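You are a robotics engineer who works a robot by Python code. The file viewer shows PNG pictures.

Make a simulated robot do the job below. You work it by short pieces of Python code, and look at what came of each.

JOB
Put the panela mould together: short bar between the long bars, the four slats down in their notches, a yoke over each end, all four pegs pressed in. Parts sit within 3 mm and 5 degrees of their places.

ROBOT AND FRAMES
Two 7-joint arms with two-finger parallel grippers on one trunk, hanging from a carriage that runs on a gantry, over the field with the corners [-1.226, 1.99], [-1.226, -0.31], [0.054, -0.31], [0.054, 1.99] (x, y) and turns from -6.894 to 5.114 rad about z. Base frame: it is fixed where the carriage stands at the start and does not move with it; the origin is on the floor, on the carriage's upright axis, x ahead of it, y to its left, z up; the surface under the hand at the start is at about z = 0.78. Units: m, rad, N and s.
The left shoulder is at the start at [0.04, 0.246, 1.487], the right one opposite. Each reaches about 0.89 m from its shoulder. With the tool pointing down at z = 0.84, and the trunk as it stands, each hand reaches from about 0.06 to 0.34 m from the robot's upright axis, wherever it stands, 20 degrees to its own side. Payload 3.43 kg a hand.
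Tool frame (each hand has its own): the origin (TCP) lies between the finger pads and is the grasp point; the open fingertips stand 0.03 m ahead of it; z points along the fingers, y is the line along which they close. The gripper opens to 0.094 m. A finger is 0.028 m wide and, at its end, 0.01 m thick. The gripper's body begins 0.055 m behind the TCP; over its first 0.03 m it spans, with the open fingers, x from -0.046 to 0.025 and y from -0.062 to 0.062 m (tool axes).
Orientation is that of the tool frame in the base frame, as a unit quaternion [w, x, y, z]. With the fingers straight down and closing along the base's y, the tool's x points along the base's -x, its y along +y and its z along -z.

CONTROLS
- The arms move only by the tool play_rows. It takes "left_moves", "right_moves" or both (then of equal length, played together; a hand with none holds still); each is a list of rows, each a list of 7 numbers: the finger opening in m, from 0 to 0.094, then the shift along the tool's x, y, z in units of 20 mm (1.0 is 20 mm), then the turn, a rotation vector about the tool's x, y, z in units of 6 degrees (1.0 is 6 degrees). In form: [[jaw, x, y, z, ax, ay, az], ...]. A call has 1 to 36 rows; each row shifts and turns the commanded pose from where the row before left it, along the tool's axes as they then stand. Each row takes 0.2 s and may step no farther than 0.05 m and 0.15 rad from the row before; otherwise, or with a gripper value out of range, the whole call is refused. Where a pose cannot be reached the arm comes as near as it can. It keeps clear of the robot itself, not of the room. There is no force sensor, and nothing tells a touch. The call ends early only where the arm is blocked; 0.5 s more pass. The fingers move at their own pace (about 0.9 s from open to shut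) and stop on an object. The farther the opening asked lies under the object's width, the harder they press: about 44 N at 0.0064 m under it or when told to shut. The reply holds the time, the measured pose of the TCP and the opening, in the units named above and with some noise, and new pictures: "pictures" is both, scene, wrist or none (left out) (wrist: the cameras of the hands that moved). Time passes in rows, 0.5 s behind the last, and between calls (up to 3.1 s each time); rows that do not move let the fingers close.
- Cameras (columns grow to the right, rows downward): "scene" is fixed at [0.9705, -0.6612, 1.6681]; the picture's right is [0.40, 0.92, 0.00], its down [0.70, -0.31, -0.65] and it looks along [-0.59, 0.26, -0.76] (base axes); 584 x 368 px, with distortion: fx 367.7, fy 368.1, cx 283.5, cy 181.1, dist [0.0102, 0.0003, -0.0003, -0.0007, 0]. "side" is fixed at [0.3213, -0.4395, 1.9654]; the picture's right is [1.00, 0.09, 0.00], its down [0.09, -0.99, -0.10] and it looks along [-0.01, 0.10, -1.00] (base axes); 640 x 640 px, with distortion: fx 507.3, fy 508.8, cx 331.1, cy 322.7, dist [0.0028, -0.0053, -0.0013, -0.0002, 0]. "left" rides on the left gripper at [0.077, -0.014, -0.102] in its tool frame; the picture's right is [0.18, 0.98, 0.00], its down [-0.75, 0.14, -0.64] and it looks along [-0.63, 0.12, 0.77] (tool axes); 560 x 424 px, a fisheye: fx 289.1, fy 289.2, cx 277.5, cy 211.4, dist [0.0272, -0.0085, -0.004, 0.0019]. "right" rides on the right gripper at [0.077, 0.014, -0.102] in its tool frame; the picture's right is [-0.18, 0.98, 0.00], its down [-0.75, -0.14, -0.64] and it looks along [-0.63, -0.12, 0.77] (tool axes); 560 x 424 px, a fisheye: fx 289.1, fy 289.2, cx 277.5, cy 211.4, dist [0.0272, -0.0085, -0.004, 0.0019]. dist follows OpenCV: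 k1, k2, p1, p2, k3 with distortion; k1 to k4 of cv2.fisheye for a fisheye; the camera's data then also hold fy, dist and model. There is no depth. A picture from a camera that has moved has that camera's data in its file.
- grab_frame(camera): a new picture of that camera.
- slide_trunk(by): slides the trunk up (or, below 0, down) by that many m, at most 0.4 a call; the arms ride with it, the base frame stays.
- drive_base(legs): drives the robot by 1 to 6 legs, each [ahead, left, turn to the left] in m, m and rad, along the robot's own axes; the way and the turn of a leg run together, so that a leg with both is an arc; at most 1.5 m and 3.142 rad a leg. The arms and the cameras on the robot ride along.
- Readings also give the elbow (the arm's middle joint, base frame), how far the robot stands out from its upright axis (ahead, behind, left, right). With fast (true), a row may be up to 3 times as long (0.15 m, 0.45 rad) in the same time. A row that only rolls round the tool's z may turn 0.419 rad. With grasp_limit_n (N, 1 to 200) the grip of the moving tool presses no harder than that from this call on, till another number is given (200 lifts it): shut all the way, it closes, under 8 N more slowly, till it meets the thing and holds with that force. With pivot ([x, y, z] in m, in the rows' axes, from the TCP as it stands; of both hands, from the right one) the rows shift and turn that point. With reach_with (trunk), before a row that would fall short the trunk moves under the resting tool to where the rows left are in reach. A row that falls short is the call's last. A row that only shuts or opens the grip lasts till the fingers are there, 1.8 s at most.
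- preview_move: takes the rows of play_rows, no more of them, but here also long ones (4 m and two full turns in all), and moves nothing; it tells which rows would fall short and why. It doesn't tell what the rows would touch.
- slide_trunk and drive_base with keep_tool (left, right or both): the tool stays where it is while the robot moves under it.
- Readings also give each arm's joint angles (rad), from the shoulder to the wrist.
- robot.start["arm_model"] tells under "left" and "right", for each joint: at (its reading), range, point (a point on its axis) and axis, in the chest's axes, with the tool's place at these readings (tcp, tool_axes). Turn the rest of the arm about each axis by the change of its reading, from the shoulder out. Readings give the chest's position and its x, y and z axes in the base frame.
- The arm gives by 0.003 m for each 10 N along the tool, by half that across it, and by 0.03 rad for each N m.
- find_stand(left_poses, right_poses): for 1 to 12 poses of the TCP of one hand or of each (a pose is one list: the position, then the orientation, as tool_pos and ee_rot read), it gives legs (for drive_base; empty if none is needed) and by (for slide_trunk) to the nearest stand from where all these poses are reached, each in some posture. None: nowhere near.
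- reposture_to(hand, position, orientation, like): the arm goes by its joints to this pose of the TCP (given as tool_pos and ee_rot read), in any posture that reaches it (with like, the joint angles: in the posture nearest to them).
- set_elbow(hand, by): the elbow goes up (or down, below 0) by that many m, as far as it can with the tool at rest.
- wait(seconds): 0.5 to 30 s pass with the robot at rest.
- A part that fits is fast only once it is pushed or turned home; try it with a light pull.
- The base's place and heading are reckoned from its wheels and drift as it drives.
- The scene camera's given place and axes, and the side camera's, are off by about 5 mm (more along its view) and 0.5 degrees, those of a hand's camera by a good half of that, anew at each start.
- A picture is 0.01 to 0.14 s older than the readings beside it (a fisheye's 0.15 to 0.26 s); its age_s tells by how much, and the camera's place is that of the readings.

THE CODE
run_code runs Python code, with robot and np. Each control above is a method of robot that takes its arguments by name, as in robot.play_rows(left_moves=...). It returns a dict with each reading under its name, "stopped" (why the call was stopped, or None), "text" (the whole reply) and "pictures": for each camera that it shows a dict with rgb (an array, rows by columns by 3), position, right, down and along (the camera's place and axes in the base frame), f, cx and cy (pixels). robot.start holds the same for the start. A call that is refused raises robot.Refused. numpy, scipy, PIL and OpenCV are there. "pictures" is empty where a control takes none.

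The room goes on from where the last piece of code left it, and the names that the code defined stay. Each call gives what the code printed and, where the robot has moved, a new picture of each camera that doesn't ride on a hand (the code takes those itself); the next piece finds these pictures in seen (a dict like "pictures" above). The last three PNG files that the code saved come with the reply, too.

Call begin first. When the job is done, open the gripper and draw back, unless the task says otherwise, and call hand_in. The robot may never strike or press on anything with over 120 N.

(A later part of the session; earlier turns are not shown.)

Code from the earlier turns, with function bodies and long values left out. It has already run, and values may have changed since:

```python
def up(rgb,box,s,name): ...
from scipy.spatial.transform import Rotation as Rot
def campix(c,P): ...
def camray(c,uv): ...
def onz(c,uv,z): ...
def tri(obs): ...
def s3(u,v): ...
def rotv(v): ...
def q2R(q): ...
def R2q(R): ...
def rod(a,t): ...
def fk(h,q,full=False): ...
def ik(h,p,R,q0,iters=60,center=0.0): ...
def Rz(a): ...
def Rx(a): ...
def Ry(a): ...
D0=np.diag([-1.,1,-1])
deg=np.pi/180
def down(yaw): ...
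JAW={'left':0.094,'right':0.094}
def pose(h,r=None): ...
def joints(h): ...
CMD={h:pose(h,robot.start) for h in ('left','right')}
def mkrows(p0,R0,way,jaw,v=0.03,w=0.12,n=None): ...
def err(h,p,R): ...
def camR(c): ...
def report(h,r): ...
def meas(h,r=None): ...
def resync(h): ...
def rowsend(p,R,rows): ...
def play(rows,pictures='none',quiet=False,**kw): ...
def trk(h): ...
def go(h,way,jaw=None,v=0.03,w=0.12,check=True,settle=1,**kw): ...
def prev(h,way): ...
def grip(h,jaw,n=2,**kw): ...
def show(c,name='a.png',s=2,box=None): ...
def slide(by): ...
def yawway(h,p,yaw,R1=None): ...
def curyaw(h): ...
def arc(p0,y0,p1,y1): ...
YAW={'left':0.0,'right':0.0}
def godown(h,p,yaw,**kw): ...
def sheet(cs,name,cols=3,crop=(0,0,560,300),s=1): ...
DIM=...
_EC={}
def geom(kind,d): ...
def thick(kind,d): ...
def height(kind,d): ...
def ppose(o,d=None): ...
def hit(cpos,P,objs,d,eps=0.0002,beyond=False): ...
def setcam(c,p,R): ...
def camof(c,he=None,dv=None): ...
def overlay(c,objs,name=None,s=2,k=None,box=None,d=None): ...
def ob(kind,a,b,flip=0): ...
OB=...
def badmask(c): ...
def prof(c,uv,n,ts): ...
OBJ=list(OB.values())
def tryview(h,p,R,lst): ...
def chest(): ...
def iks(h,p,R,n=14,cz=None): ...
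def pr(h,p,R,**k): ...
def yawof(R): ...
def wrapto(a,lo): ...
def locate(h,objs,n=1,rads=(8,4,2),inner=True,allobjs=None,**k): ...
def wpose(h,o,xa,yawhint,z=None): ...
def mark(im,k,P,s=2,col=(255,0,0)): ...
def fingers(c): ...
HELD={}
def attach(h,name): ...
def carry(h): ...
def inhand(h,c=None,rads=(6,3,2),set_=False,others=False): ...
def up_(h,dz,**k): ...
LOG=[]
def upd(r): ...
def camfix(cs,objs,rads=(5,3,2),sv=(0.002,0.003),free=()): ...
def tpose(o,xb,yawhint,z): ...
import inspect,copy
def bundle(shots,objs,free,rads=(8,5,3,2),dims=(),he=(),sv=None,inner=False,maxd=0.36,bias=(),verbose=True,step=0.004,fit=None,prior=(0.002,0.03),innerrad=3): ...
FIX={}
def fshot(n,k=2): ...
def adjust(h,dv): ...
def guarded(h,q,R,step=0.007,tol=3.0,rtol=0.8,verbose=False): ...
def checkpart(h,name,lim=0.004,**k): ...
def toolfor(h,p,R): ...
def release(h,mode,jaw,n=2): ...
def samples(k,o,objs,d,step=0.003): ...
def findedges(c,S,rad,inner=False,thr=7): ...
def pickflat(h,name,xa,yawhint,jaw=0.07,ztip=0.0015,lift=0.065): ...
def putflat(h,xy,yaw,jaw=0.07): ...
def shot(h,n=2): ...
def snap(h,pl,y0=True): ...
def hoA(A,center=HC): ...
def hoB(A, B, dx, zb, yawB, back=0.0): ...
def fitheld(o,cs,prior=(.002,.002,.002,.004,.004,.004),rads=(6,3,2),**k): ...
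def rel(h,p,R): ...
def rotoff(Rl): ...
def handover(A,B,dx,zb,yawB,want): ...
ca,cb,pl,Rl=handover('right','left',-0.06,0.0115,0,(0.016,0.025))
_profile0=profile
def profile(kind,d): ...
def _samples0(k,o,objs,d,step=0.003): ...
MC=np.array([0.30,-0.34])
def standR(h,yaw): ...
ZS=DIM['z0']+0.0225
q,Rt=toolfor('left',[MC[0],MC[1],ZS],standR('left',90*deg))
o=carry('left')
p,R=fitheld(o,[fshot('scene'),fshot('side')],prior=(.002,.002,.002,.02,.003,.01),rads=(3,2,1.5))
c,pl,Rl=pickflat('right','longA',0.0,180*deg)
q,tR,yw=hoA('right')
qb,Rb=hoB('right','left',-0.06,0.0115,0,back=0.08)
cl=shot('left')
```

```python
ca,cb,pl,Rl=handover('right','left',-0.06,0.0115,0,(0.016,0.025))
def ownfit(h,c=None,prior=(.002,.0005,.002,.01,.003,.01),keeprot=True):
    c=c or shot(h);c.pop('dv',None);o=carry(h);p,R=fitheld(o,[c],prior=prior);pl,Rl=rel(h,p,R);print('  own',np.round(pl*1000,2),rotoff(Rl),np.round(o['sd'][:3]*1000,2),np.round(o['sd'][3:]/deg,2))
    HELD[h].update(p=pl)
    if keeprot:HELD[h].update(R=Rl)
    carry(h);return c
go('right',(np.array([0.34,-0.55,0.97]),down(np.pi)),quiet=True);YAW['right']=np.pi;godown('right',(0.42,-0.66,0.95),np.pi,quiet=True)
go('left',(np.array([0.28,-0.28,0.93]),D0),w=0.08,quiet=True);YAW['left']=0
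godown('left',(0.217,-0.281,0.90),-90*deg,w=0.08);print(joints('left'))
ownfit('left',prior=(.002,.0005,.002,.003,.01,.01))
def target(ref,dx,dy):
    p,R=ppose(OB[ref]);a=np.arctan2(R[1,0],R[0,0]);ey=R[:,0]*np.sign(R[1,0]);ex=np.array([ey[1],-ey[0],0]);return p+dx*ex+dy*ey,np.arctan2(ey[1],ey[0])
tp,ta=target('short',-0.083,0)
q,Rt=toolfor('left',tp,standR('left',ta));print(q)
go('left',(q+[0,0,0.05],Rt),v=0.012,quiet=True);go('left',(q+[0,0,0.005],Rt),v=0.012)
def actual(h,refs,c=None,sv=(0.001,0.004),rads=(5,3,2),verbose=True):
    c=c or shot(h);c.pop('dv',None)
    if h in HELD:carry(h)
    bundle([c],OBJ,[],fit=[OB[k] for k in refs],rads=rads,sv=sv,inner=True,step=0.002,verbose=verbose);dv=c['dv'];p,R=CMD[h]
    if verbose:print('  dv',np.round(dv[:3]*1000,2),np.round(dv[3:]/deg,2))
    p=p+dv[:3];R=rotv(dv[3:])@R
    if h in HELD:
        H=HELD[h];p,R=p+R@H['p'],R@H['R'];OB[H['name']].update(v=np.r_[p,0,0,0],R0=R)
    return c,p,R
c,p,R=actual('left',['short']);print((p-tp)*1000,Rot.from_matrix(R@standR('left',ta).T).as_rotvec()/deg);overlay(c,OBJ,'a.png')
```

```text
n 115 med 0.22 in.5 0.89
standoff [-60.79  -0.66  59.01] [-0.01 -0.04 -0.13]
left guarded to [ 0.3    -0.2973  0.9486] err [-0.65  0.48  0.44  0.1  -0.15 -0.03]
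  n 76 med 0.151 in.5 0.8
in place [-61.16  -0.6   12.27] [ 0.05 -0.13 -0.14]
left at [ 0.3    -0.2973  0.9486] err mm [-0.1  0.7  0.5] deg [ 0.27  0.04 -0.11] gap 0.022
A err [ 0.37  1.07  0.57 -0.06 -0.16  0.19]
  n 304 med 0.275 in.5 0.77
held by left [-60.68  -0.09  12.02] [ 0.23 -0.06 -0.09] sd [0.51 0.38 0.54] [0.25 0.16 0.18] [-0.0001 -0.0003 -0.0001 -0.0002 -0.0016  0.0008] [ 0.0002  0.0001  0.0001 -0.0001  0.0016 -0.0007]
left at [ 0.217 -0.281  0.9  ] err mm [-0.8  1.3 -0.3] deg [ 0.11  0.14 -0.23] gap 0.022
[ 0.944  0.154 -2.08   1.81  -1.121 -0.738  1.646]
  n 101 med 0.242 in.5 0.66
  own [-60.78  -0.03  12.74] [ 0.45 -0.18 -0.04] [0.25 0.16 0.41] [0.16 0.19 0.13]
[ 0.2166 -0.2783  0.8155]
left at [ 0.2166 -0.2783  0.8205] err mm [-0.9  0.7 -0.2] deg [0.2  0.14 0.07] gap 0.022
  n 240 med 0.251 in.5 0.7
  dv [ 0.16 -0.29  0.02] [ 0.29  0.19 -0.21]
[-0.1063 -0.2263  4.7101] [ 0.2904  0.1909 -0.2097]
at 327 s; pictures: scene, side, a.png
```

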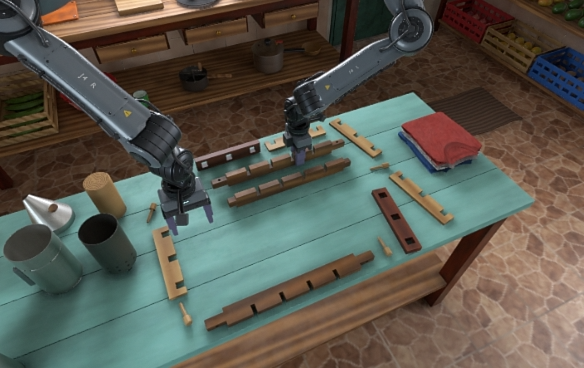

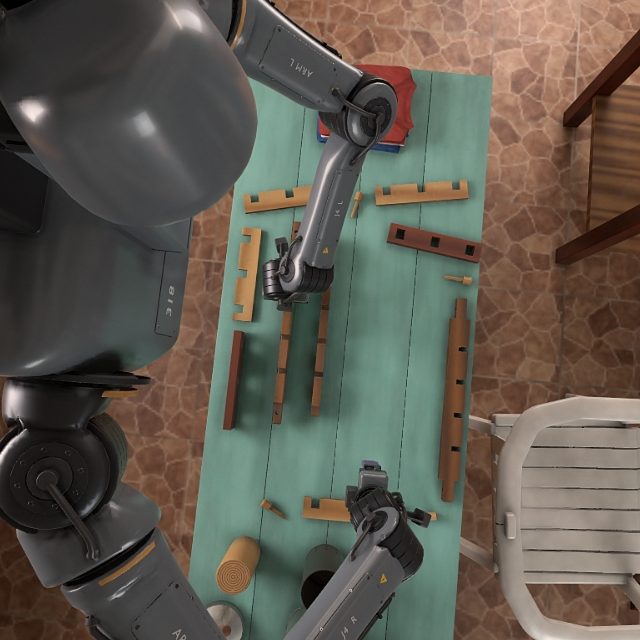

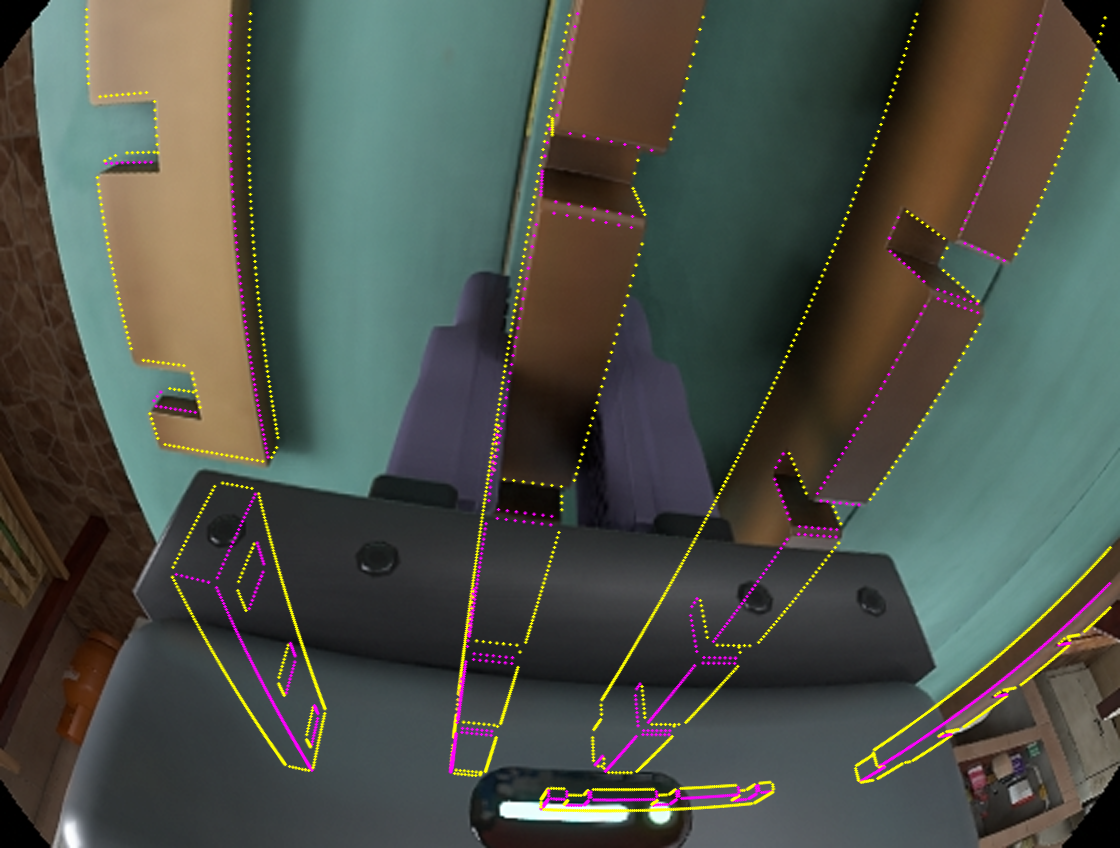

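```python
def fshot(n,k=3):
    c=shot(n,k);dv=FIX[n];R=rotv(dv[3:])@camR(c);c.update(position=c['position']+dv[:3],right=R[:,0],down=R[:,1],along=R[:,2]);return c
def relto(name,ref):
    p,R=ppose(OB[name]);p0,a=target(ref,0,0);ey=np.array([np.cos(a),np.sin(a),0]);ex=np.array([ey[1],-ey[0],0]);X=R[:,0]
    d=p-p0;b=np.arctan2(X[1],X[0])-a;b=(b+np.pi/4)%(np.pi/2)-np.pi/4
    return np.array([d@ex*1000,d@ey*1000,d[2]*1000,b/deg])
def joint(hs,names,fixed=('side','scene'),rads=(4,2,1.5),extra=()):
    cs=[shot(h) for h in hs]+[fshot(n) for n in fixed]
    for h in HELD:o=carry(h);o['prior']=[.002,.002,.001,.005,.005,.01]
    bundle(cs,OBJ,[OB[k] for k in names],fit=[OB[k] for k in list(names)+list(extra)],rads=rads,sv=(0.0008,0.003),inner=True,step=0.003)
    for h in HELD:OB[HELD[h]['name']].pop('prior')
    return cs
cs=joint(['left'],['longA','short'],extra=['s2','longB','s3','y2']);print(relto('longA','short'),OB['short']['v'],[np.round(c['dv'],4) for c in cs])
guarded('left',q+[0,0,0.0002],Rt,step=0.005,verbose=True)
cs=joint(['left'],['longA','short'],extra=['s2','longB','s3','y2']);print(relto('longA','short'),OB['short']['v'],[np.round(c['dv'],4) for c in cs],ppose(OB['longA'])[1])
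```

```text
n 3932 med 0.183 in.5 0.83
[-82.7472  -0.2746   5.3361  -0.0489] [ 0.2993 -0.3367 -1.5702] [array([-0.0001,  0.002 , -0.0004,  0.0056, -0.0004, -0.0014]), array([ 0.0002,  0.0002, -0.0002,  0.0001,  0.0002, -0.0008]), array([ 0.0001,  0.    , -0.0003, -0.0003,  0.0002, -0.0005])]
left at [ 0.2166 -0.2783  0.8157] err mm [-0.1  0.4 -0.1] deg [0.22 0.05 0.1 ] gap 0.022
left guarded to [ 0.2166 -0.2783  0.8157] err [-0.1   0.41 -0.12  0.22  0.05  0.1 ]
  n 3932 med 0.177 in.5 0.82
[-83.2019  -0.4679   0.4906  -0.1302] [ 0.2994 -0.3367 -1.5707] [array([-0.0004,  0.0017, -0.0004,  0.0054,  0.0002, -0.0019]), array([ 0.0001,  0.0002, -0.0002,  0.0001,  0.0001, -0.0006]), array([ 0.0002, -0.    , -0.0003, -0.0003,  0.0003, -0.0007])] [[-0.0022  1.     -0.0005]
 [-1.     -0.0022  0.0015]
 [ 0.0015  0.0005  1.    ]]
at 328 s; pictures: scene, side
```

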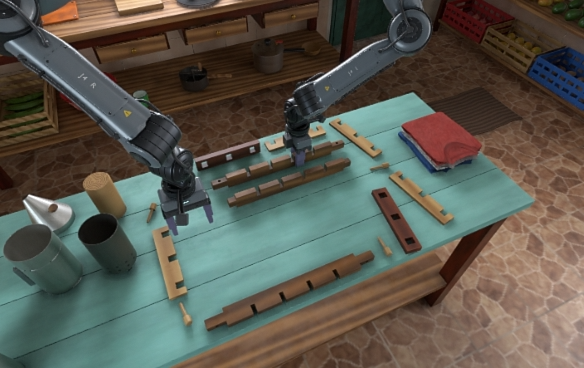

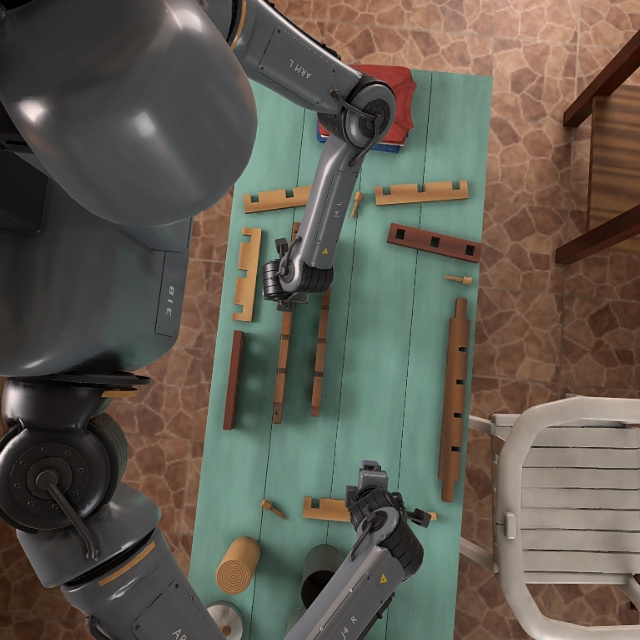

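```python
def trim(h,name,ref,want,tries=4,tol=(0.3,0.3,0.1),extra=('s2','s3','y2')):
    for i in range(tries+1):
        joint([h],[name,ref],extra=extra);e=relto(name,ref)-np.array([want[0],want[1],0,0]);print('rel err',np.round(e,2))
        if (abs(e[0])<tol[0] and abs(e[1])<tol[1] and abs(e[3])<tol[2]) or i==tries:break
        p,R=CMD[h];pc=p+R@HELD[h]['p'];dR=Rz(-e[3]*deg*0.9)
        p2=pc+dR@(p-pc)-0.6*np.array([e[0],e[1],0])*1e-3-np.array([0,0,(e[2]-0.3)*0.5e-3])
        go(h,(p2+[0,0,0.003],dR@R),quiet=True);go(h,(p2,dR@R),quiet=True,v=0.0015)
trim('left','longA','short',(-83,0))
release('left','stand',0.04);up_('left',0.06,v=0.012,quiet=True)
cs=joint(['left'],['longA','short'],extra=['s2','longB','s3','y2']);print(relto('longA','short'),OB['short']['v']);overlay(cs[0],OBJ,'a.png')
```

```text
n 3017 med 0.193 in.5 0.8
rel err [-0.18 -0.47  0.52 -0.11]
  n 3006 med 0.195 in.5 0.8
rel err [-0.18  0.57  0.66 -0.15]
  n 3032 med 0.197 in.5 0.81
rel err [-0.41 -0.87  0.84 -0.11]
  n 2968 med 0.182 in.5 0.81
rel err [-0.3   0.34  0.44 -0.12]
  n 2973 med 0.188 in.5 0.79
rel err [ 0.34 -0.05  0.41 -0.11]
left at [ 0.2168 -0.278   0.8151] err mm [-0.3  1.2  0.2] deg [0.29 0.02 0.11] gap 0.0398
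  n 4071 med 0.172 in.5 0.83
[-81.8727   0.5482   0.       0.4068] [ 0.2992 -0.3367 -1.5704]
at 339 s; pictures: scene, side, a.png
```

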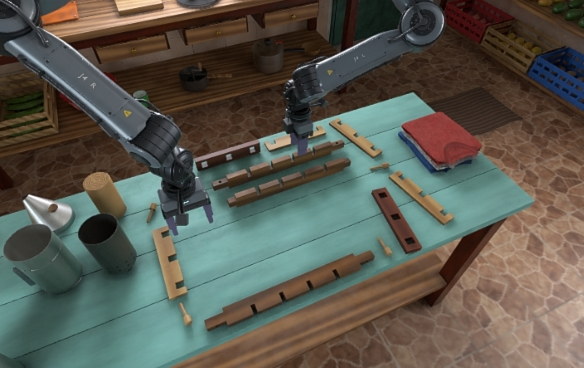

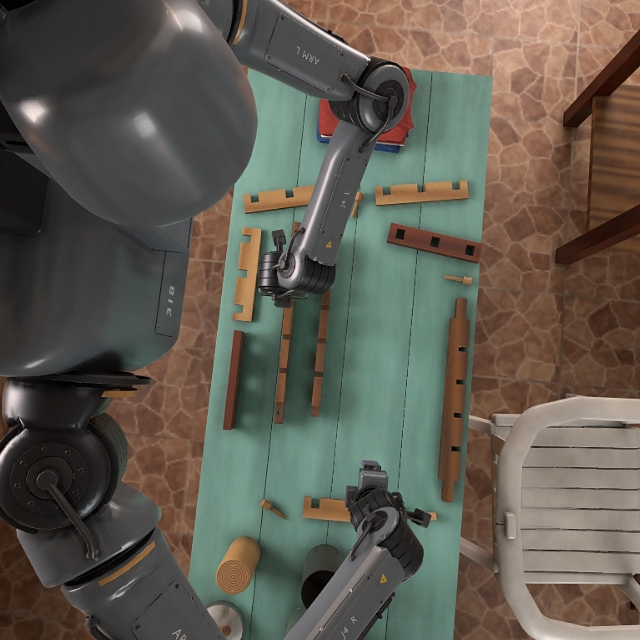

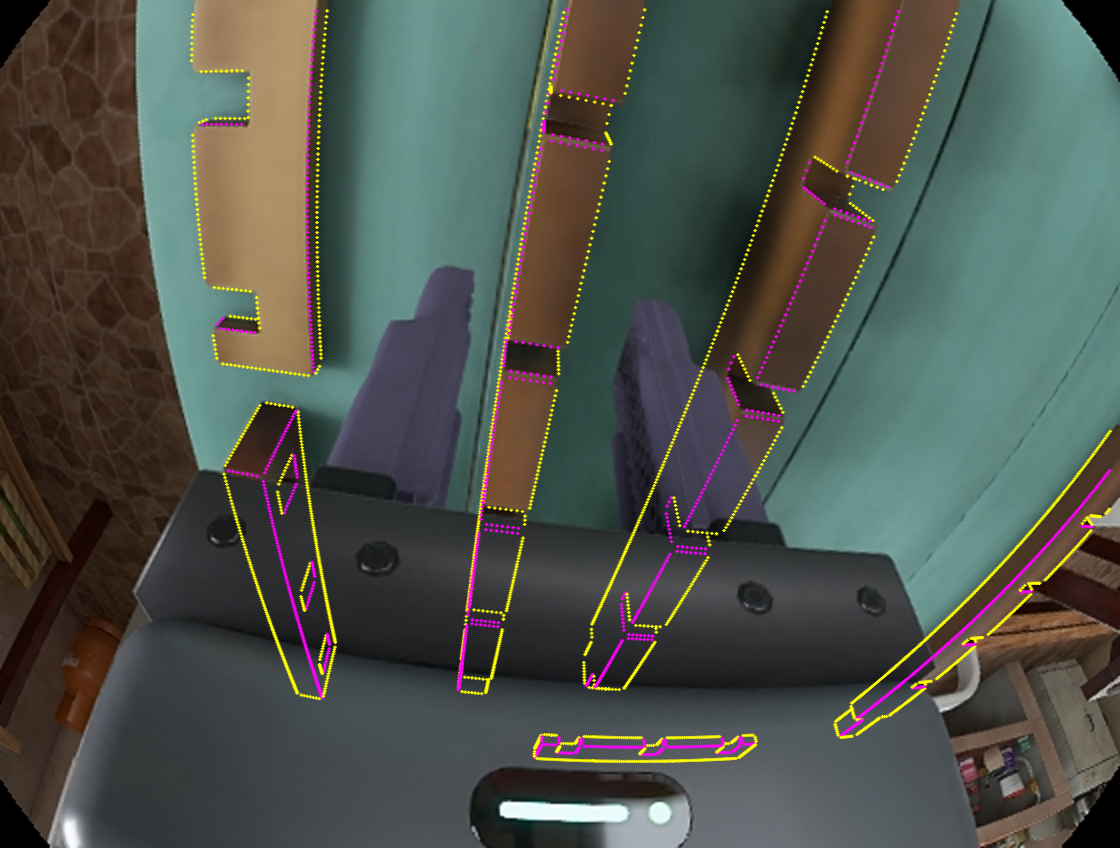

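```python
for r in LOG[-22:]:
    p,R=meas('left',r);print(r['clock'],np.round(p*1000,1),np.round(Rot.from_matrix(R@down(-90*deg).T).as_rotvec()/deg,2),r['left_finger_gap'],r['left_joint angles'])
```

```text
322.3 [ 216.2 -279.7  899.7] [ 0.11  0.14 -0.23] 0.022 [0.944, 0.154, -2.08, 1.81, -1.121, -0.738, 1.646]
322.9 [ 216.7 -279.7  899.5] [ 0.1   0.06 -0.09] 0.022 [0.944, 0.154, -2.08, 1.808, -1.121, -0.738, 1.648]
324.7 [ 216.1 -277.6  865.2] [ 0.48 -0.43 -0.15] 0.022 [0.897, 0.15, -2.119, 1.709, -1.011, -0.752, 1.536]
325.9 [ 215.7 -277.6  820.4] [ 0.39 -0.31 -0.08] 0.022 [0.846, 0.119, -2.182, 1.557, -0.855, -0.716, 1.405]
326.5 [ 216.3 -277.6  820.9] [ 0.31 -0.38 -0.14] 0.022 [0.848, 0.119, -2.182, 1.559, -0.855, -0.716, 1.407]
327.2 [ 216.5 -277.9  815.6] [ 0.41 -0.4  -0.06] 0.022 [0.84, 0.115, -2.185, 1.539, -0.841, -0.712, 1.393]
327.8 [ 216.6 -277.8  815.7] [ 0.37 -0.44 -0.1 ] 0.022 [0.84, 0.115, -2.185, 1.539, -0.841, -0.712, 1.393]
328.5 [ 216.6 -277.1  819.2] [ 0.42 -0.47 -0.17] 0.022 [0.845, 0.12, -2.182, 1.553, -0.852, -0.717, 1.4]
329.2 [ 216.2 -276.7  815.9] [ 0.38 -0.43 -0.13] 0.022 [0.84, 0.119, -2.185, 1.543, -0.841, -0.714, 1.391]
329.8 [ 216.2 -276.7  815.9] [ 0.38 -0.43 -0.13] 0.022 [0.84, 0.119, -2.185, 1.543, -0.841, -0.714, 1.391]
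330.3 [ 215.6 -277.8  818.4] [ 0.35 -0.38 -0.13] 0.022 [0.841, 0.12, -2.18, 1.552, -0.85, -0.717, 1.398]
331.0 [ 215.6 -278.1  816.3] [ 0.4  -0.4  -0.16] 0.022 [0.838, 0.117, -2.182, 1.541, -0.845, -0.714, 1.391]
331.6 [ 216.1 -278.3  816.3] [ 0.37 -0.47 -0.13] 0.022 [0.838, 0.117, -2.182, 1.541, -0.843, -0.716, 1.391]
332.4 [ 216.5 -278.2  818.4] [ 0.34 -0.39 -0.15] 0.022 [0.841, 0.12, -2.178, 1.55, -0.85, -0.716, 1.395]
333.0 [ 216.7 -277.   815.7] [ 0.39 -0.48 -0.17] 0.022 [0.838, 0.12, -2.183, 1.541, -0.84, -0.716, 1.386]
333.6 [ 216.7 -277.   815.8] [ 0.39 -0.48 -0.11] 0.022 [0.838, 0.12, -2.183, 1.541, -0.84, -0.716, 1.388]
334.1 [ 217.1 -277.3  819. ] [ 0.33 -0.38 -0.07] 0.022 [0.841, 0.124, -2.176, 1.553, -0.85, -0.717, 1.395]
334.8 [ 216.7 -276.9  815.5] [ 0.38 -0.46 -0.15] 0.022 [0.836, 0.12, -2.18, 1.539, -0.841, -0.716, 1.384]
335.4 [ 216.7 -276.9  815.5] [ 0.38 -0.46 -0.15] 0.022 [0.836, 0.12, -2.18, 1.539, -0.841, -0.716, 1.384]
337.0 [ 216.5 -276.9  815.3] [ 0.48 -0.42  0.39] 0.0398 [0.833, 0.122, -2.176, 1.538, -0.843, -0.717, 1.391]
338.4 [ 217.3 -276.9  876.1] [ 0.41 -0.45  0.4 ] 0.0398 [0.906, 0.161, -2.098, 1.744, -1.049, -0.759, 1.573]
339.0 [ 216.4 -276.2  875.3] [ 0.49 -0.36  0.34] 0.0398 [0.904, 0.161, -2.1, 1.742, -1.049, -0.757, 1.571]
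at 339 s; pictures: none, as the robot has not moved
```

```python
base=CMD['left'];cs=[];lab=[]
def vis(l):cs.append(shot('left'));lab.append(l)
def dith(h,p,R,off=(0,0,0.003),ang=1.4*deg,jaw=None):
    jaw=JAW[h] if jaw is None else jaw
    rows=mkrows(*CMD[h],[(p+np.array(off),R@Rx(ang)),(p+np.array(off),R@Rx(ang)),(p,R)],jaw,n=[1,1,1])
    return play({h:rows+[[float(jaw),0,0,0,0,0,0]]},quiet=True)
vis('start')
for a in(.2,.4,.6,.8,1.0,1.2):go('left',(base[0],Rz(a*deg)@base[1]),quiet=True);vis('yaw %.1f'%a)
for a in(0,.1,.2,.3,0,-.1,0,0,0,0):dith('left',base[0],Rz(a*deg)@base[1]);vis('dith %.1f'%a)
go('left',(base[0],Rz(.3*deg)@base[1]),quiet=True);vis('yaw .3');grip('left',0.05,quiet=True);vis('jaw');grip('left',0.04,quiet=True);vis('jaw');grip('left',0.05,quiet=True);vis('jaw')
bundle(cs,OBJ,[],fit=[OB[k] for k in('short','longA','y1','s2')],rads=(5,3,2),sv=(0.003,0.01),inner=True,step=0.004)
for s,c in zip(lab,cs):print(s,'vis',np.round(c['dv'][:3]*1000,2),np.round(c['dv'][3:]/deg,2))
```

```text
n 7307 med 0.246 in.5 0.8
start vis [ 0.29  2.56 -0.43] [ 0.41 -0.03  0.07]
yaw 0.2 vis [ 0.15  2.52 -0.47] [ 0.42 -0.02 -0.15]
yaw 0.4 vis [ 0.18  2.55 -0.47] [ 0.42 -0.02 -0.34]
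yaw 0.6 vis [ 0.14  2.56 -0.53] [ 0.42 -0.03 -0.05]
yaw 0.8 vis [-0.28  1.65 -0.56] [ 0.42 -0.03 -0.25]
yaw 1.0 vis [-0.24  1.7  -0.54] [ 0.42 -0.03 -0.44]
yaw 1.2 vis [-0.24  1.73 -0.62] [ 0.43 -0.02 -0.14]
dith 0.0 vis [0.32 2.42 0.36] [ 0.41 -0.03  0.02]
dith 0.1 vis [ 0.04  1.31 -0.27] [ 0.39  0.02 -0.13]
dith 0.2 vis [0.14 2.35 0.04] [ 0.28 -0.04 -0.18]
dith 0.3 vis [-0.48  2.52 -0.46] [ 0.29 -0.04 -0.28]
dith 0.0 vis [ 0.48  1.99 -0.4 ] [ 0.23 -0.03  0.01]
dith -0.1 vis [-0.23  2.33 -0.7 ] [ 0.22 -0.03 -0.41]
dith 0.0 vis [-0.82  1.51  0.39] [ 0.24 -0.01 -0.01]
dith 0.0 vis [-0.79  2.95  0.1 ] [ 0.21  0.03 -0.08]
dith 0.0 vis [-0.5   2.21 -0.04] [ 0.21  0.05 -0.06]
dith 0.0 vis [-0.09  1.87 -0.35] [ 0.19  0.06 -0.1 ]
yaw .3 vis [-0.05  1.89 -0.31] [ 0.18  0.07 -0.39]
jaw vis [-0.03  1.81 -0.4 ] [ 0.26  0.07 -0.36]
jaw vis [-0.02  1.88 -0.37] [ 0.2   0.09 -0.39]
jaw vis [-0.03  1.8  -0.39] [ 0.26  0.07 -0.35]
at 367 s; pictures: scene, side
```

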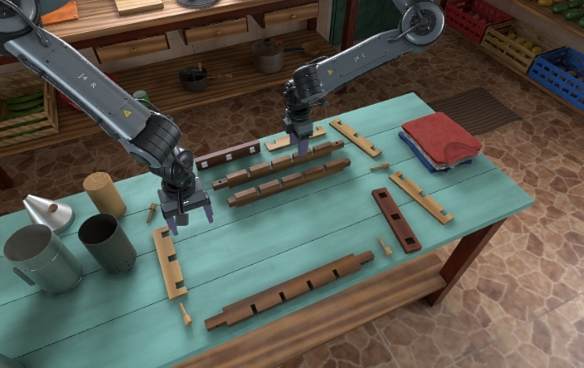

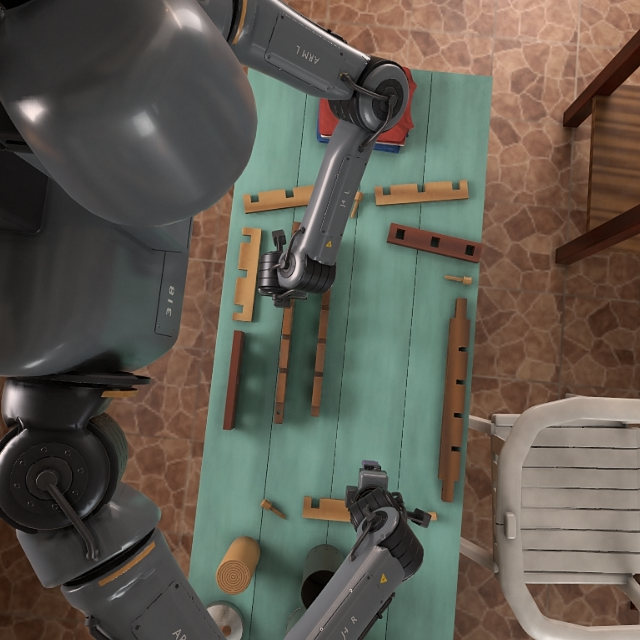

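```python
def rawrows(h,rs,**k): return play({h:[[float(JAW[h])]+[float(x) for x in r] for r in rs]},quiet=True,**k)
def fineyaw(h,d):
    # turn by d (rad) about the tool's z: whole half degrees, the rest by a loop of tilts
    n=np.round(d/(0.5*deg));rest=d-n*0.5*deg;rs=[]
    if n:rs.append([0,0,0,0,0,n*0.5/6])
    if abs(rest)>0.05*deg:
        best=min(((a,b) for a in(1,2,3) for b in(1,2,3,4,5)),key=lambda t:abs(t[0]*t[1]*deg*deg-abs(rest)));b,a=best;s=np.sign(rest)
        rs+=[[0,0,0,s*a/6,0,0],[0,0,0,0,b/6,0],[0,0,0,-s*a/6,0,0],[0,0,0,0,-b/6,0]]
    if rs:rawrows(h,rs+[[0]*6])
def toolerr(h,refs,p,R,**k):
    c,pa,Ra=actual(h,refs,verbose=False,sv=(0.002,0.006),**k);e=np.r_[(pa-p)*1000,Rot.from_matrix(Ra@R.T).as_rotvec()/deg];print('  err',np.round(e,2));return e,c
adjust('left',cs[-1]['dv']*np.array([1,1,1,1,1,1]))
tp,ta=target('short',-0.083,0);Rt=down(ta-np.pi)
go('left',(np.r_[tp[:2],0.875],CMD['left'][1]),jaw=0.04,settle=3,quiet=True)
refs=['short','longA','y1','s2']
for i in range(3):
    e,c=toolerr('left',refs,np.r_[tp[:2],0.875],Rt)
    if abs(e[5])<0.06:break
    fineyaw('left',e[5]*deg)
guarded('left',np.r_[tp[:2],0.8145],CMD['left'][1],step=0.015)
e,c=toolerr('left',refs,np.r_[tp[:2],0.8145],Rt)
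grip('left',0.0);attach('left','longA')
cs=joint(['left'],['longA','short'],extra=['s2','longB','s3','y2']);print(relto('longA','short'),ppose(OB['longA'])[1]);overlay(cs[0],OBJ,'a.png')
```

```text
err [ 0.12  1.18 -0.08  0.21 -0.42  0.16]
  err [-0.74  1.07  0.74  0.33 -0.8   0.25]
  err [-0.61  0.12 -0.04  0.14 -0.67  0.07]
left guarded to [ 0.2162 -0.3367  0.8145] err [ 0.11 -1.15  0.66  0.13  0.03  0.42]
  err [ 0.31 -0.14  0.42  0.57 -0.42  0.02]
left at [ 0.2162 -0.3367  0.8145] err mm [ 0.4 -1.5  0.9] deg [0.01 0.03 0.46] gap 0.0219
  n 3842 med 0.183 in.5 0.82
[-82.7066   0.3939  -0.1088   0.4678] [[ 0.008   1.     -0.0014]
 [-1.      0.008   0.0024]
 [ 0.0024  0.0014  1.    ]]
at 380 s; pictures: scene, side, a.png
```

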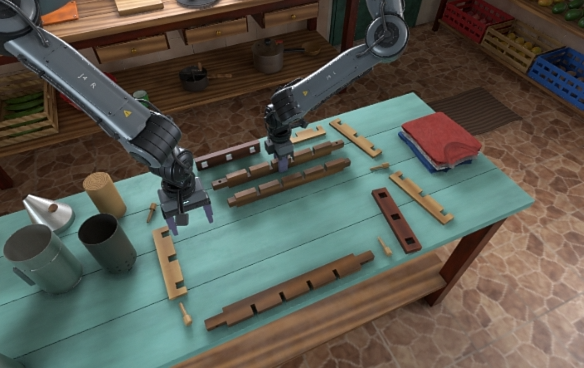

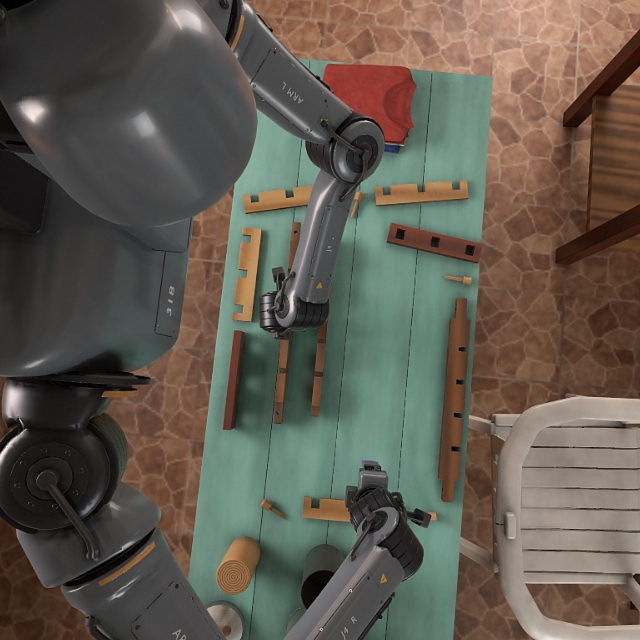

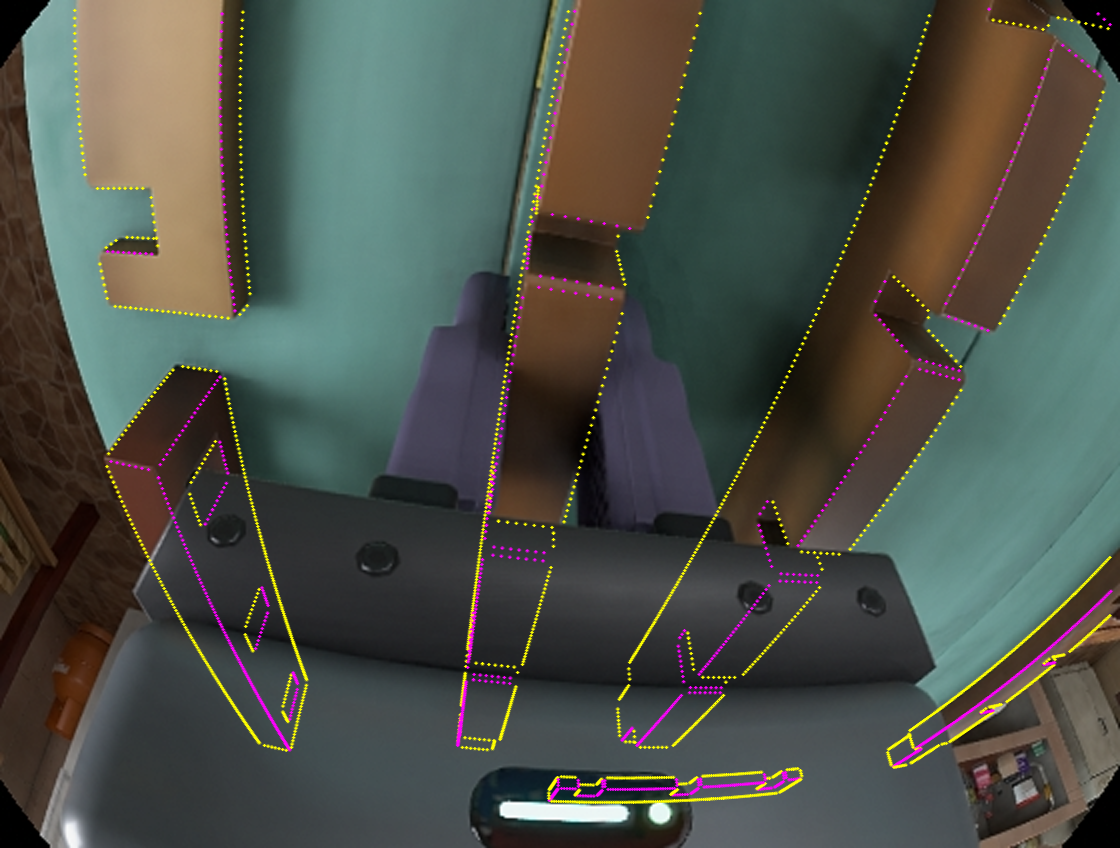

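```python
up_('left',0.004,v=0.004)
cs=joint(['left'],['longA','short'],extra=['s2','longB','s3','y2']);print(relto('longA','short'),ppose(OB['longA'])[1],cs[0]['dv'][3:]/deg)
c=cs[0];H0=copy.deepcopy(HELD['left']);ownfit('left',c,prior=(.002,.001,.002,.01,.01,.02))
```

```text
left at [ 0.2162 -0.3367  0.8185] err mm [-0.3 -1.   1. ] deg [ 0.14 -0.01  0.47] gap 0.0219
  n 3853 med 0.188 in.5 0.8
[-82.9043   0.7181   3.7595   0.3634] [[ 0.0059  1.     -0.0042]
 [-1.      0.0059  0.0028]
 [ 0.0029  0.0041  1.    ]] [ 0.1051 -0.0615  0.2085]
  n 59 med 0.224 in.5 0.71
  own [ 0.66 -0.38 12.35] [ 0.08 -0.4   0.02] [0.24 0.44 0.88] [0.5  0.44 0.17]
at 381 s; pictures: scene, side
```

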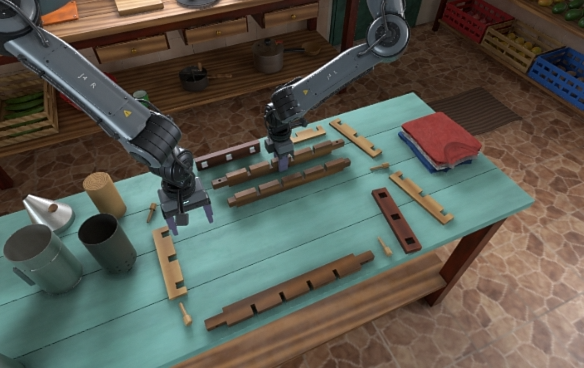

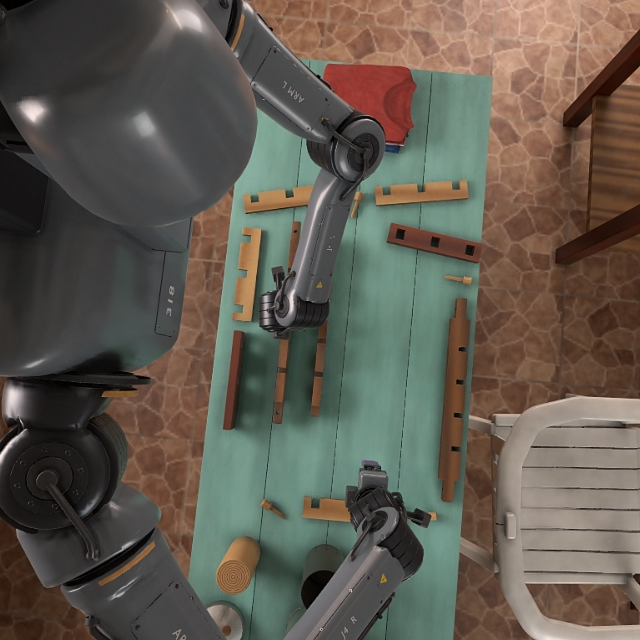

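```python
def settle_on(h,name,ref,want,tries=5,tol=(0.3,0.3),extra=('s2','s3','y2','longB'),zl=0.2):
    for i in range(tries+1):
        joint([h],[name,ref],extra=extra);e=relto(name,ref)-np.array([want[0],want[1],zl,0]);print('rel err',np.round(e,2))
        if (abs(e[0])<tol[0] and abs(e[1])<tol[1] and e[2]<0.7) or i==tries:break
        p,R=CMD[h];g=1.0 if e[2]>1.5 else 0.5
        p2=p-g*e[:3]*1e-3
        if e[2]<1.5:go(h,(p2+[0,0,0.003],R),quiet=True)
        go(h,(p2,R),quiet=True,v=0.004)
    return e
rawrows('left',[[0,0,0,0,0,0.5/6],[0]*6])
settle_on('left','longA','short',(-83,0))
release('left','stand',0.04);up_('left',0.06,v=0.012,quiet=True)
cs=joint(['left'],['longA','short'],extra=['s2','longB','s3','y2']);print(relto('longA','short'),OB['short']['v'])
```

```text
n 3835 med 0.186 in.5 0.81
rel err [-0.08  0.83  3.15 -0.21]
  n 3808 med 0.182 in.5 0.82
rel err [-0.44  0.   -0.21 -0.29]
  n 3830 med 0.181 in.5 0.82
rel err [ 0.43  0.66  0.2  -0.34]
  n 3829 med 0.181 in.5 0.82
rel err [ 0.05  0.63  0.22 -0.3 ]
  n 3829 med 0.182 in.5 0.82
rel err [-0.53 -0.33  0.07 -0.33]
  n 3825 med 0.186 in.5 0.82
rel err [ 0.17 -0.58 -0.24 -0.38]
left at [ 0.2166 -0.338   0.8152] err mm [-0.4 -1.7 -0.2] deg [0.03 0.11 0.46] gap 0.0398
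  n 3946 med 0.178 in.5 0.83
[-82.5339  -0.6727   0.      -0.3899] [ 0.2994 -0.3369 -1.5716]
at 393 s; pictures: scene, side
```

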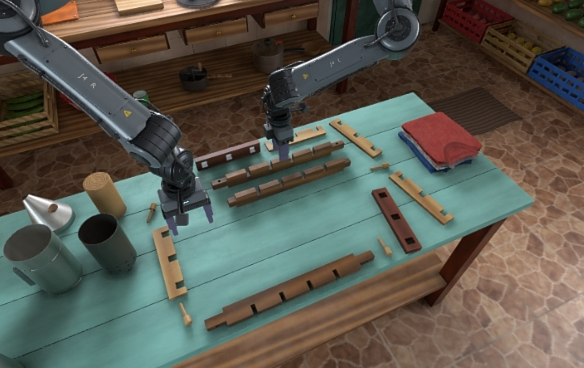

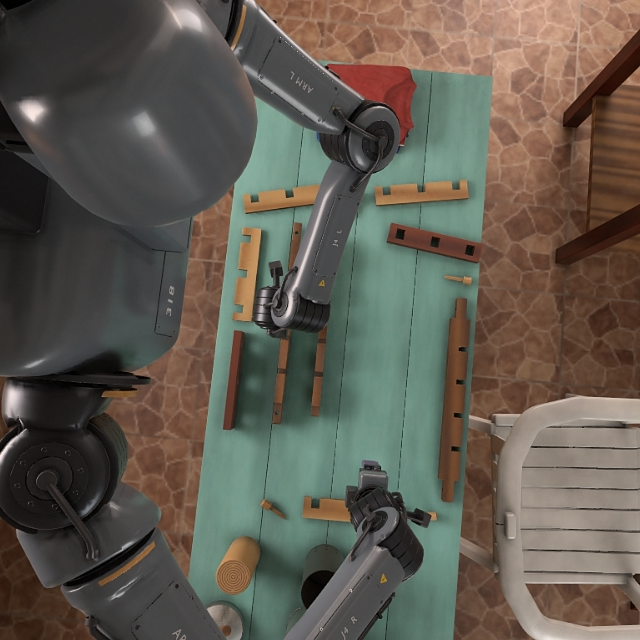

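```python
up_('left',0.05,quiet=True);YAW['left']=-90*deg;godown('left',(0.30,-0.10,1.0),0,jaw=0.05,quiet=True)
godown('right',(0.45,-0.55,1.0),90*deg,quiet=True);print(joints('left'),joints('right'))
slide(-0.08)
q,a=wpose('right',OB['longB'],0,90*deg)
print(prev('right',[(np.r_[q[:2],0.88],down(a)),(q,down(a))]))
```

```text
[ 1.117  0.862 -1.869  2.215 -1.194 -0.618  2.852] [ 1.208  0.817 -1.747  1.792 -1.183 -0.337  0.93 ]
chest [0.0436, -0.3056, 1.3882] [-0.543, 0.238]
left [ 0.3  -0.1   0.92] [ 0.36  0.12  0.22 -0.35 -0.2   0.06]
right [ 0.45 -0.55  0.92] [-0.02  1.14 -0.43  0.08 -0.09  0.06]
every row is in reach
at 402 s; pictures: scene, side
```

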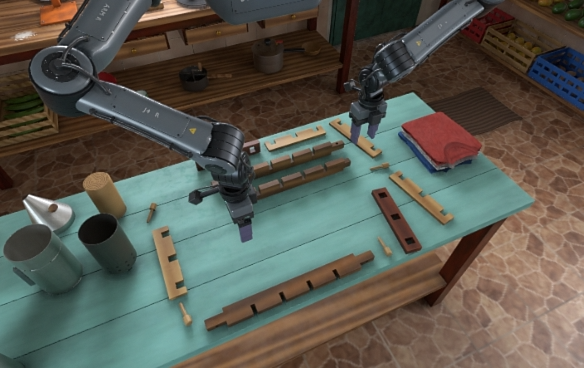

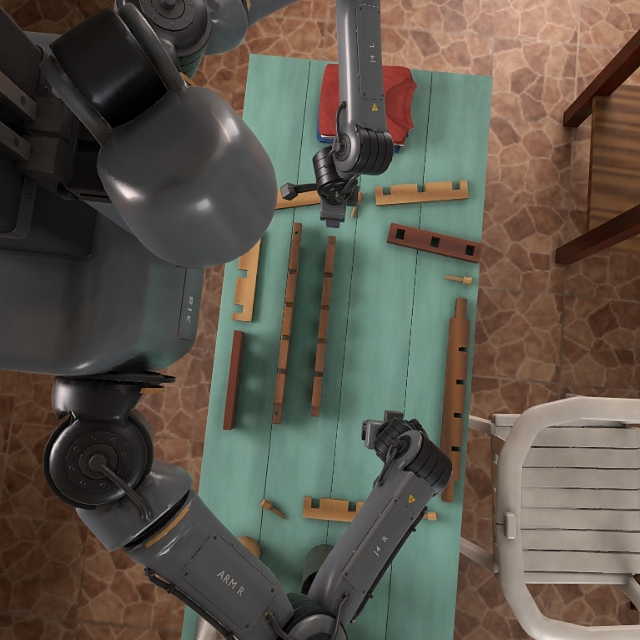

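```python
c,pl,Rl=pickflat('right','longB',0.0,90*deg);print(joints('right'));snap('right',[pl[0],0,0.0226]);overlay(c,OBJ,'a.png')
godown('right',(0.46,-0.47,0.88),90*deg,v=0.02,quiet=True);slide(0.08);carry('right');print(joints('right'))
```

```text
n 246 med 0.188 in.5 0.78
   long [ 0.6142 -0.4761] -89.95 moved [ 1.  -2.2] 0.04 sd [0.08 0.12 1.26]
  n 189 med 0.237 in.5 0.82
   long [ 0.6136 -0.4746] -89.89 moved [-0.5  1.5] 0.06 sd [0.08 0.11 1.47]
right guarded to [ 0.6136 -0.4746  0.8116] err [ 0.77  2.26  0.87 -0.02 -0.1  -0.09]
  n 141 med 0.355 in.5 0.67
   long [ 0.6124 -0.4762] -89.84 moved [-1.3 -1.6] 0.04 sd [0.08 0.1  1.6 ]
right at [ 0.6136 -0.4746  0.8116] err mm [0.9 1.4 0.8] deg [ 0.02 -0.03 -0.13] gap 0.0444
right at [ 0.6136 -0.4746  0.8766] err mm [-0.6  1.6 -1. ] deg [-0.01 -0.02 -0.12] gap 0.0444
  n 124 med 0.159 in.5 0.85
  in hand [ 0.94 -0.11 23.74] d [-0.64 -1.37  1.24] drot [-0.07 -0.58 -0.11] sd [0.15 0.17 0.37] [0.23 0.95 0.1 ]
[ 1.218  0.253 -1.778  0.857 -1.124 -0.07   0.621]
chest [0.0433, -0.3055, 1.4688] [-0.623, 0.158]
left [ 0.3 -0.1  1. ] [-0.84  1.02 -0.36 -0.29 -0.07  0.1 ]
right [ 0.46 -0.47  0.96] [-1.16  1.77 -0.1  -0.06 -0.06 -0.01]
[ 1.147  0.569 -1.763  1.625 -1.159 -0.377  1.009]
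at 419 s; pictures: scene, side, a.png
```

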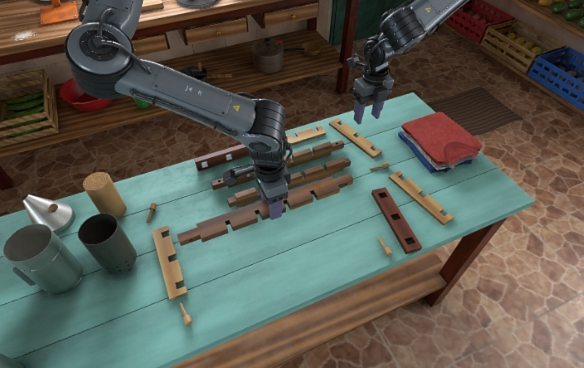

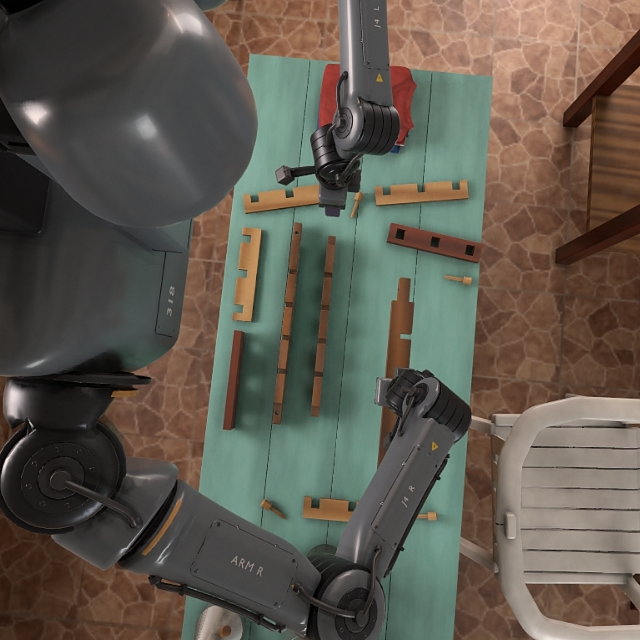

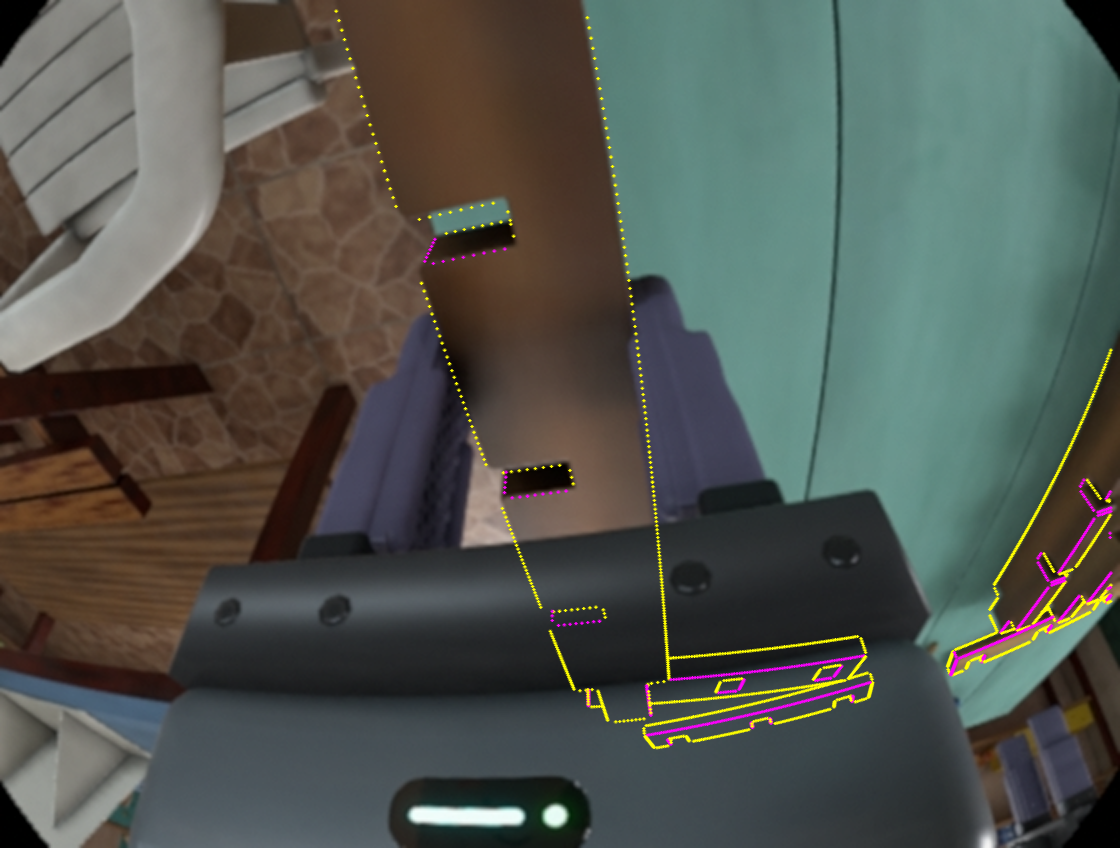

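```python
q,tR,yw=hoA('right');print(q,yw/deg)
godown('right',(0.40,-0.45,0.95),yw,v=0.025,w=0.1,quiet=True);go('right',(q,tR),w=0.1,v=0.025);print(joints('right'))
qb,Rb=hoB('right','left',-0.06,0.0115,0,back=0.08);go('left',(qb,Rb));print(joints('left'))
ca,cb,pl,Rl=handover('right','left',-0.06,0.0115,0,(0.016,0.025))
go('right',(np.array([0.34,-0.55,0.97]),down(np.pi)),quiet=True);YAW['right']=np.pi;godown('right',(0.25,-0.69,0.95),np.pi,quiet=True)
go('left',(np.array([0.34,-0.28,0.93]),D0),w=0.08,quiet=True);YAW['left']=0
godown('left',(0.383,-0.278,0.90),-90*deg,w=0.08);print(joints('left'))
ownfit('left',prior=(.002,.0005,.002,.003,.01,.01))
tp,ta=target('short',0.083,0)
q,Rt=toolfor('left',tp,standR('left',ta));print(q)
go('left',(q+[0,0,0.05],Rt),v=0.012,quiet=True);go('left',(q+[0,0,0.02],Rt),v=0.012)
cs=joint(['left'],['longB','short','longA'],extra=['s2','s3','y2']);print(relto('longB','short'),relto('longA','short'),ppose(OB['longB'])[1]);overlay(cs[0],OBJ,'a.png')
```

```text
[ 0.3591 -0.321   0.956 ] 180.0
right at [ 0.4  -0.45  0.95] err mm [0.5 3.3 0.1] deg [-0.08  0.01  0.02] gap 0.0444
right at [ 0.3591 -0.321   0.956 ] err mm [1.8 0.7 0.8] deg [-0.15 -0.33 -0.09] gap 0.0444
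[ 0.988  0.674 -1.958  1.82  -0.251 -0.108 -0.796]
left at [ 0.3    -0.2403  1.0047] err mm [1.4 0.3 1. ] deg [-0.42 -0.29  0.02] gap 0.0499
[ 0.826  0.965 -1.77   2.115 -0.358 -0.195  2.22 ]
  n 98 med 0.12 in.5 0.83
standoff [-61.17   2.32  57.75] [-0.09  0.    0.14]
left guarded to [ 0.3    -0.2952  0.9465] err [ 0.07  1.04  1.26 -0.36 -0.31 -0.01]
  n 77 med 0.192 in.5 0.75
in place [-61.55  -0.69  12.56] [ 0.08 -0.01  0.05]
left at [ 0.3    -0.2952  0.9465] err mm [0.6 1.7 1.4] deg [-0.39 -0.35  0.  ] gap 0.022
A err [ 1.12  1.28  0.09 -0.33 -0.34 -0.16]
right at [ 0.3591 -0.3705  1.0055] err mm [-0.7  3.1 -0.9] deg [-0.07  0.08 -0.2 ] gap 0.0753
  n 297 med 0.174 in.5 0.79
held by left [-61.23  -0.68  11.98] [ 0.12 -0.13 -0.06] sd [0.51 0.38 0.56] [0.25 0.17 0.18] [ 0.      0.0006 -0.0009 -0.0004 -0.0021 -0.001 ] [ 0.     -0.0005  0.0008 -0.      0.0013  0.0004]
right at [ 0.25 -0.69  0.95] err mm [0.  3.1 0. ] deg [-0.07 -0.25 -0.04] gap 0.0753
left at [ 0.383 -0.278  0.9  ] err mm [-0.1  1.3  1.2] deg [ 0.09 -0.19  0.5 ] gap 0.022
[ 1.189  0.136 -2.119  1.524 -0.955 -0.354  1.396]
  n 107 med 0.26 in.5 0.72
  own [-61.63  -0.03  13.18] [ 0.56 -0.11  0.14] [0.27 0.16 0.42] [0.16 0.19 0.14]
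[ 0.3822 -0.2754  0.8159]
left at [ 0.3822 -0.2754  0.8359] err mm [2.1 0.4 1.2] deg [-0.13 -0.28  0.33] gap 0.022
  n 3731 med 0.197 in.5 0.8
[85.2545  1.152  21.7734  0.3293] [-82.8329  -0.6774   0.      -0.3066] [[ 0.0071  1.     -0.0036]
 [-1.      0.0071  0.0015]
 [ 0.0015  0.0035  1.    ]]
at 451 s; pictures: scene, side, a.png
```

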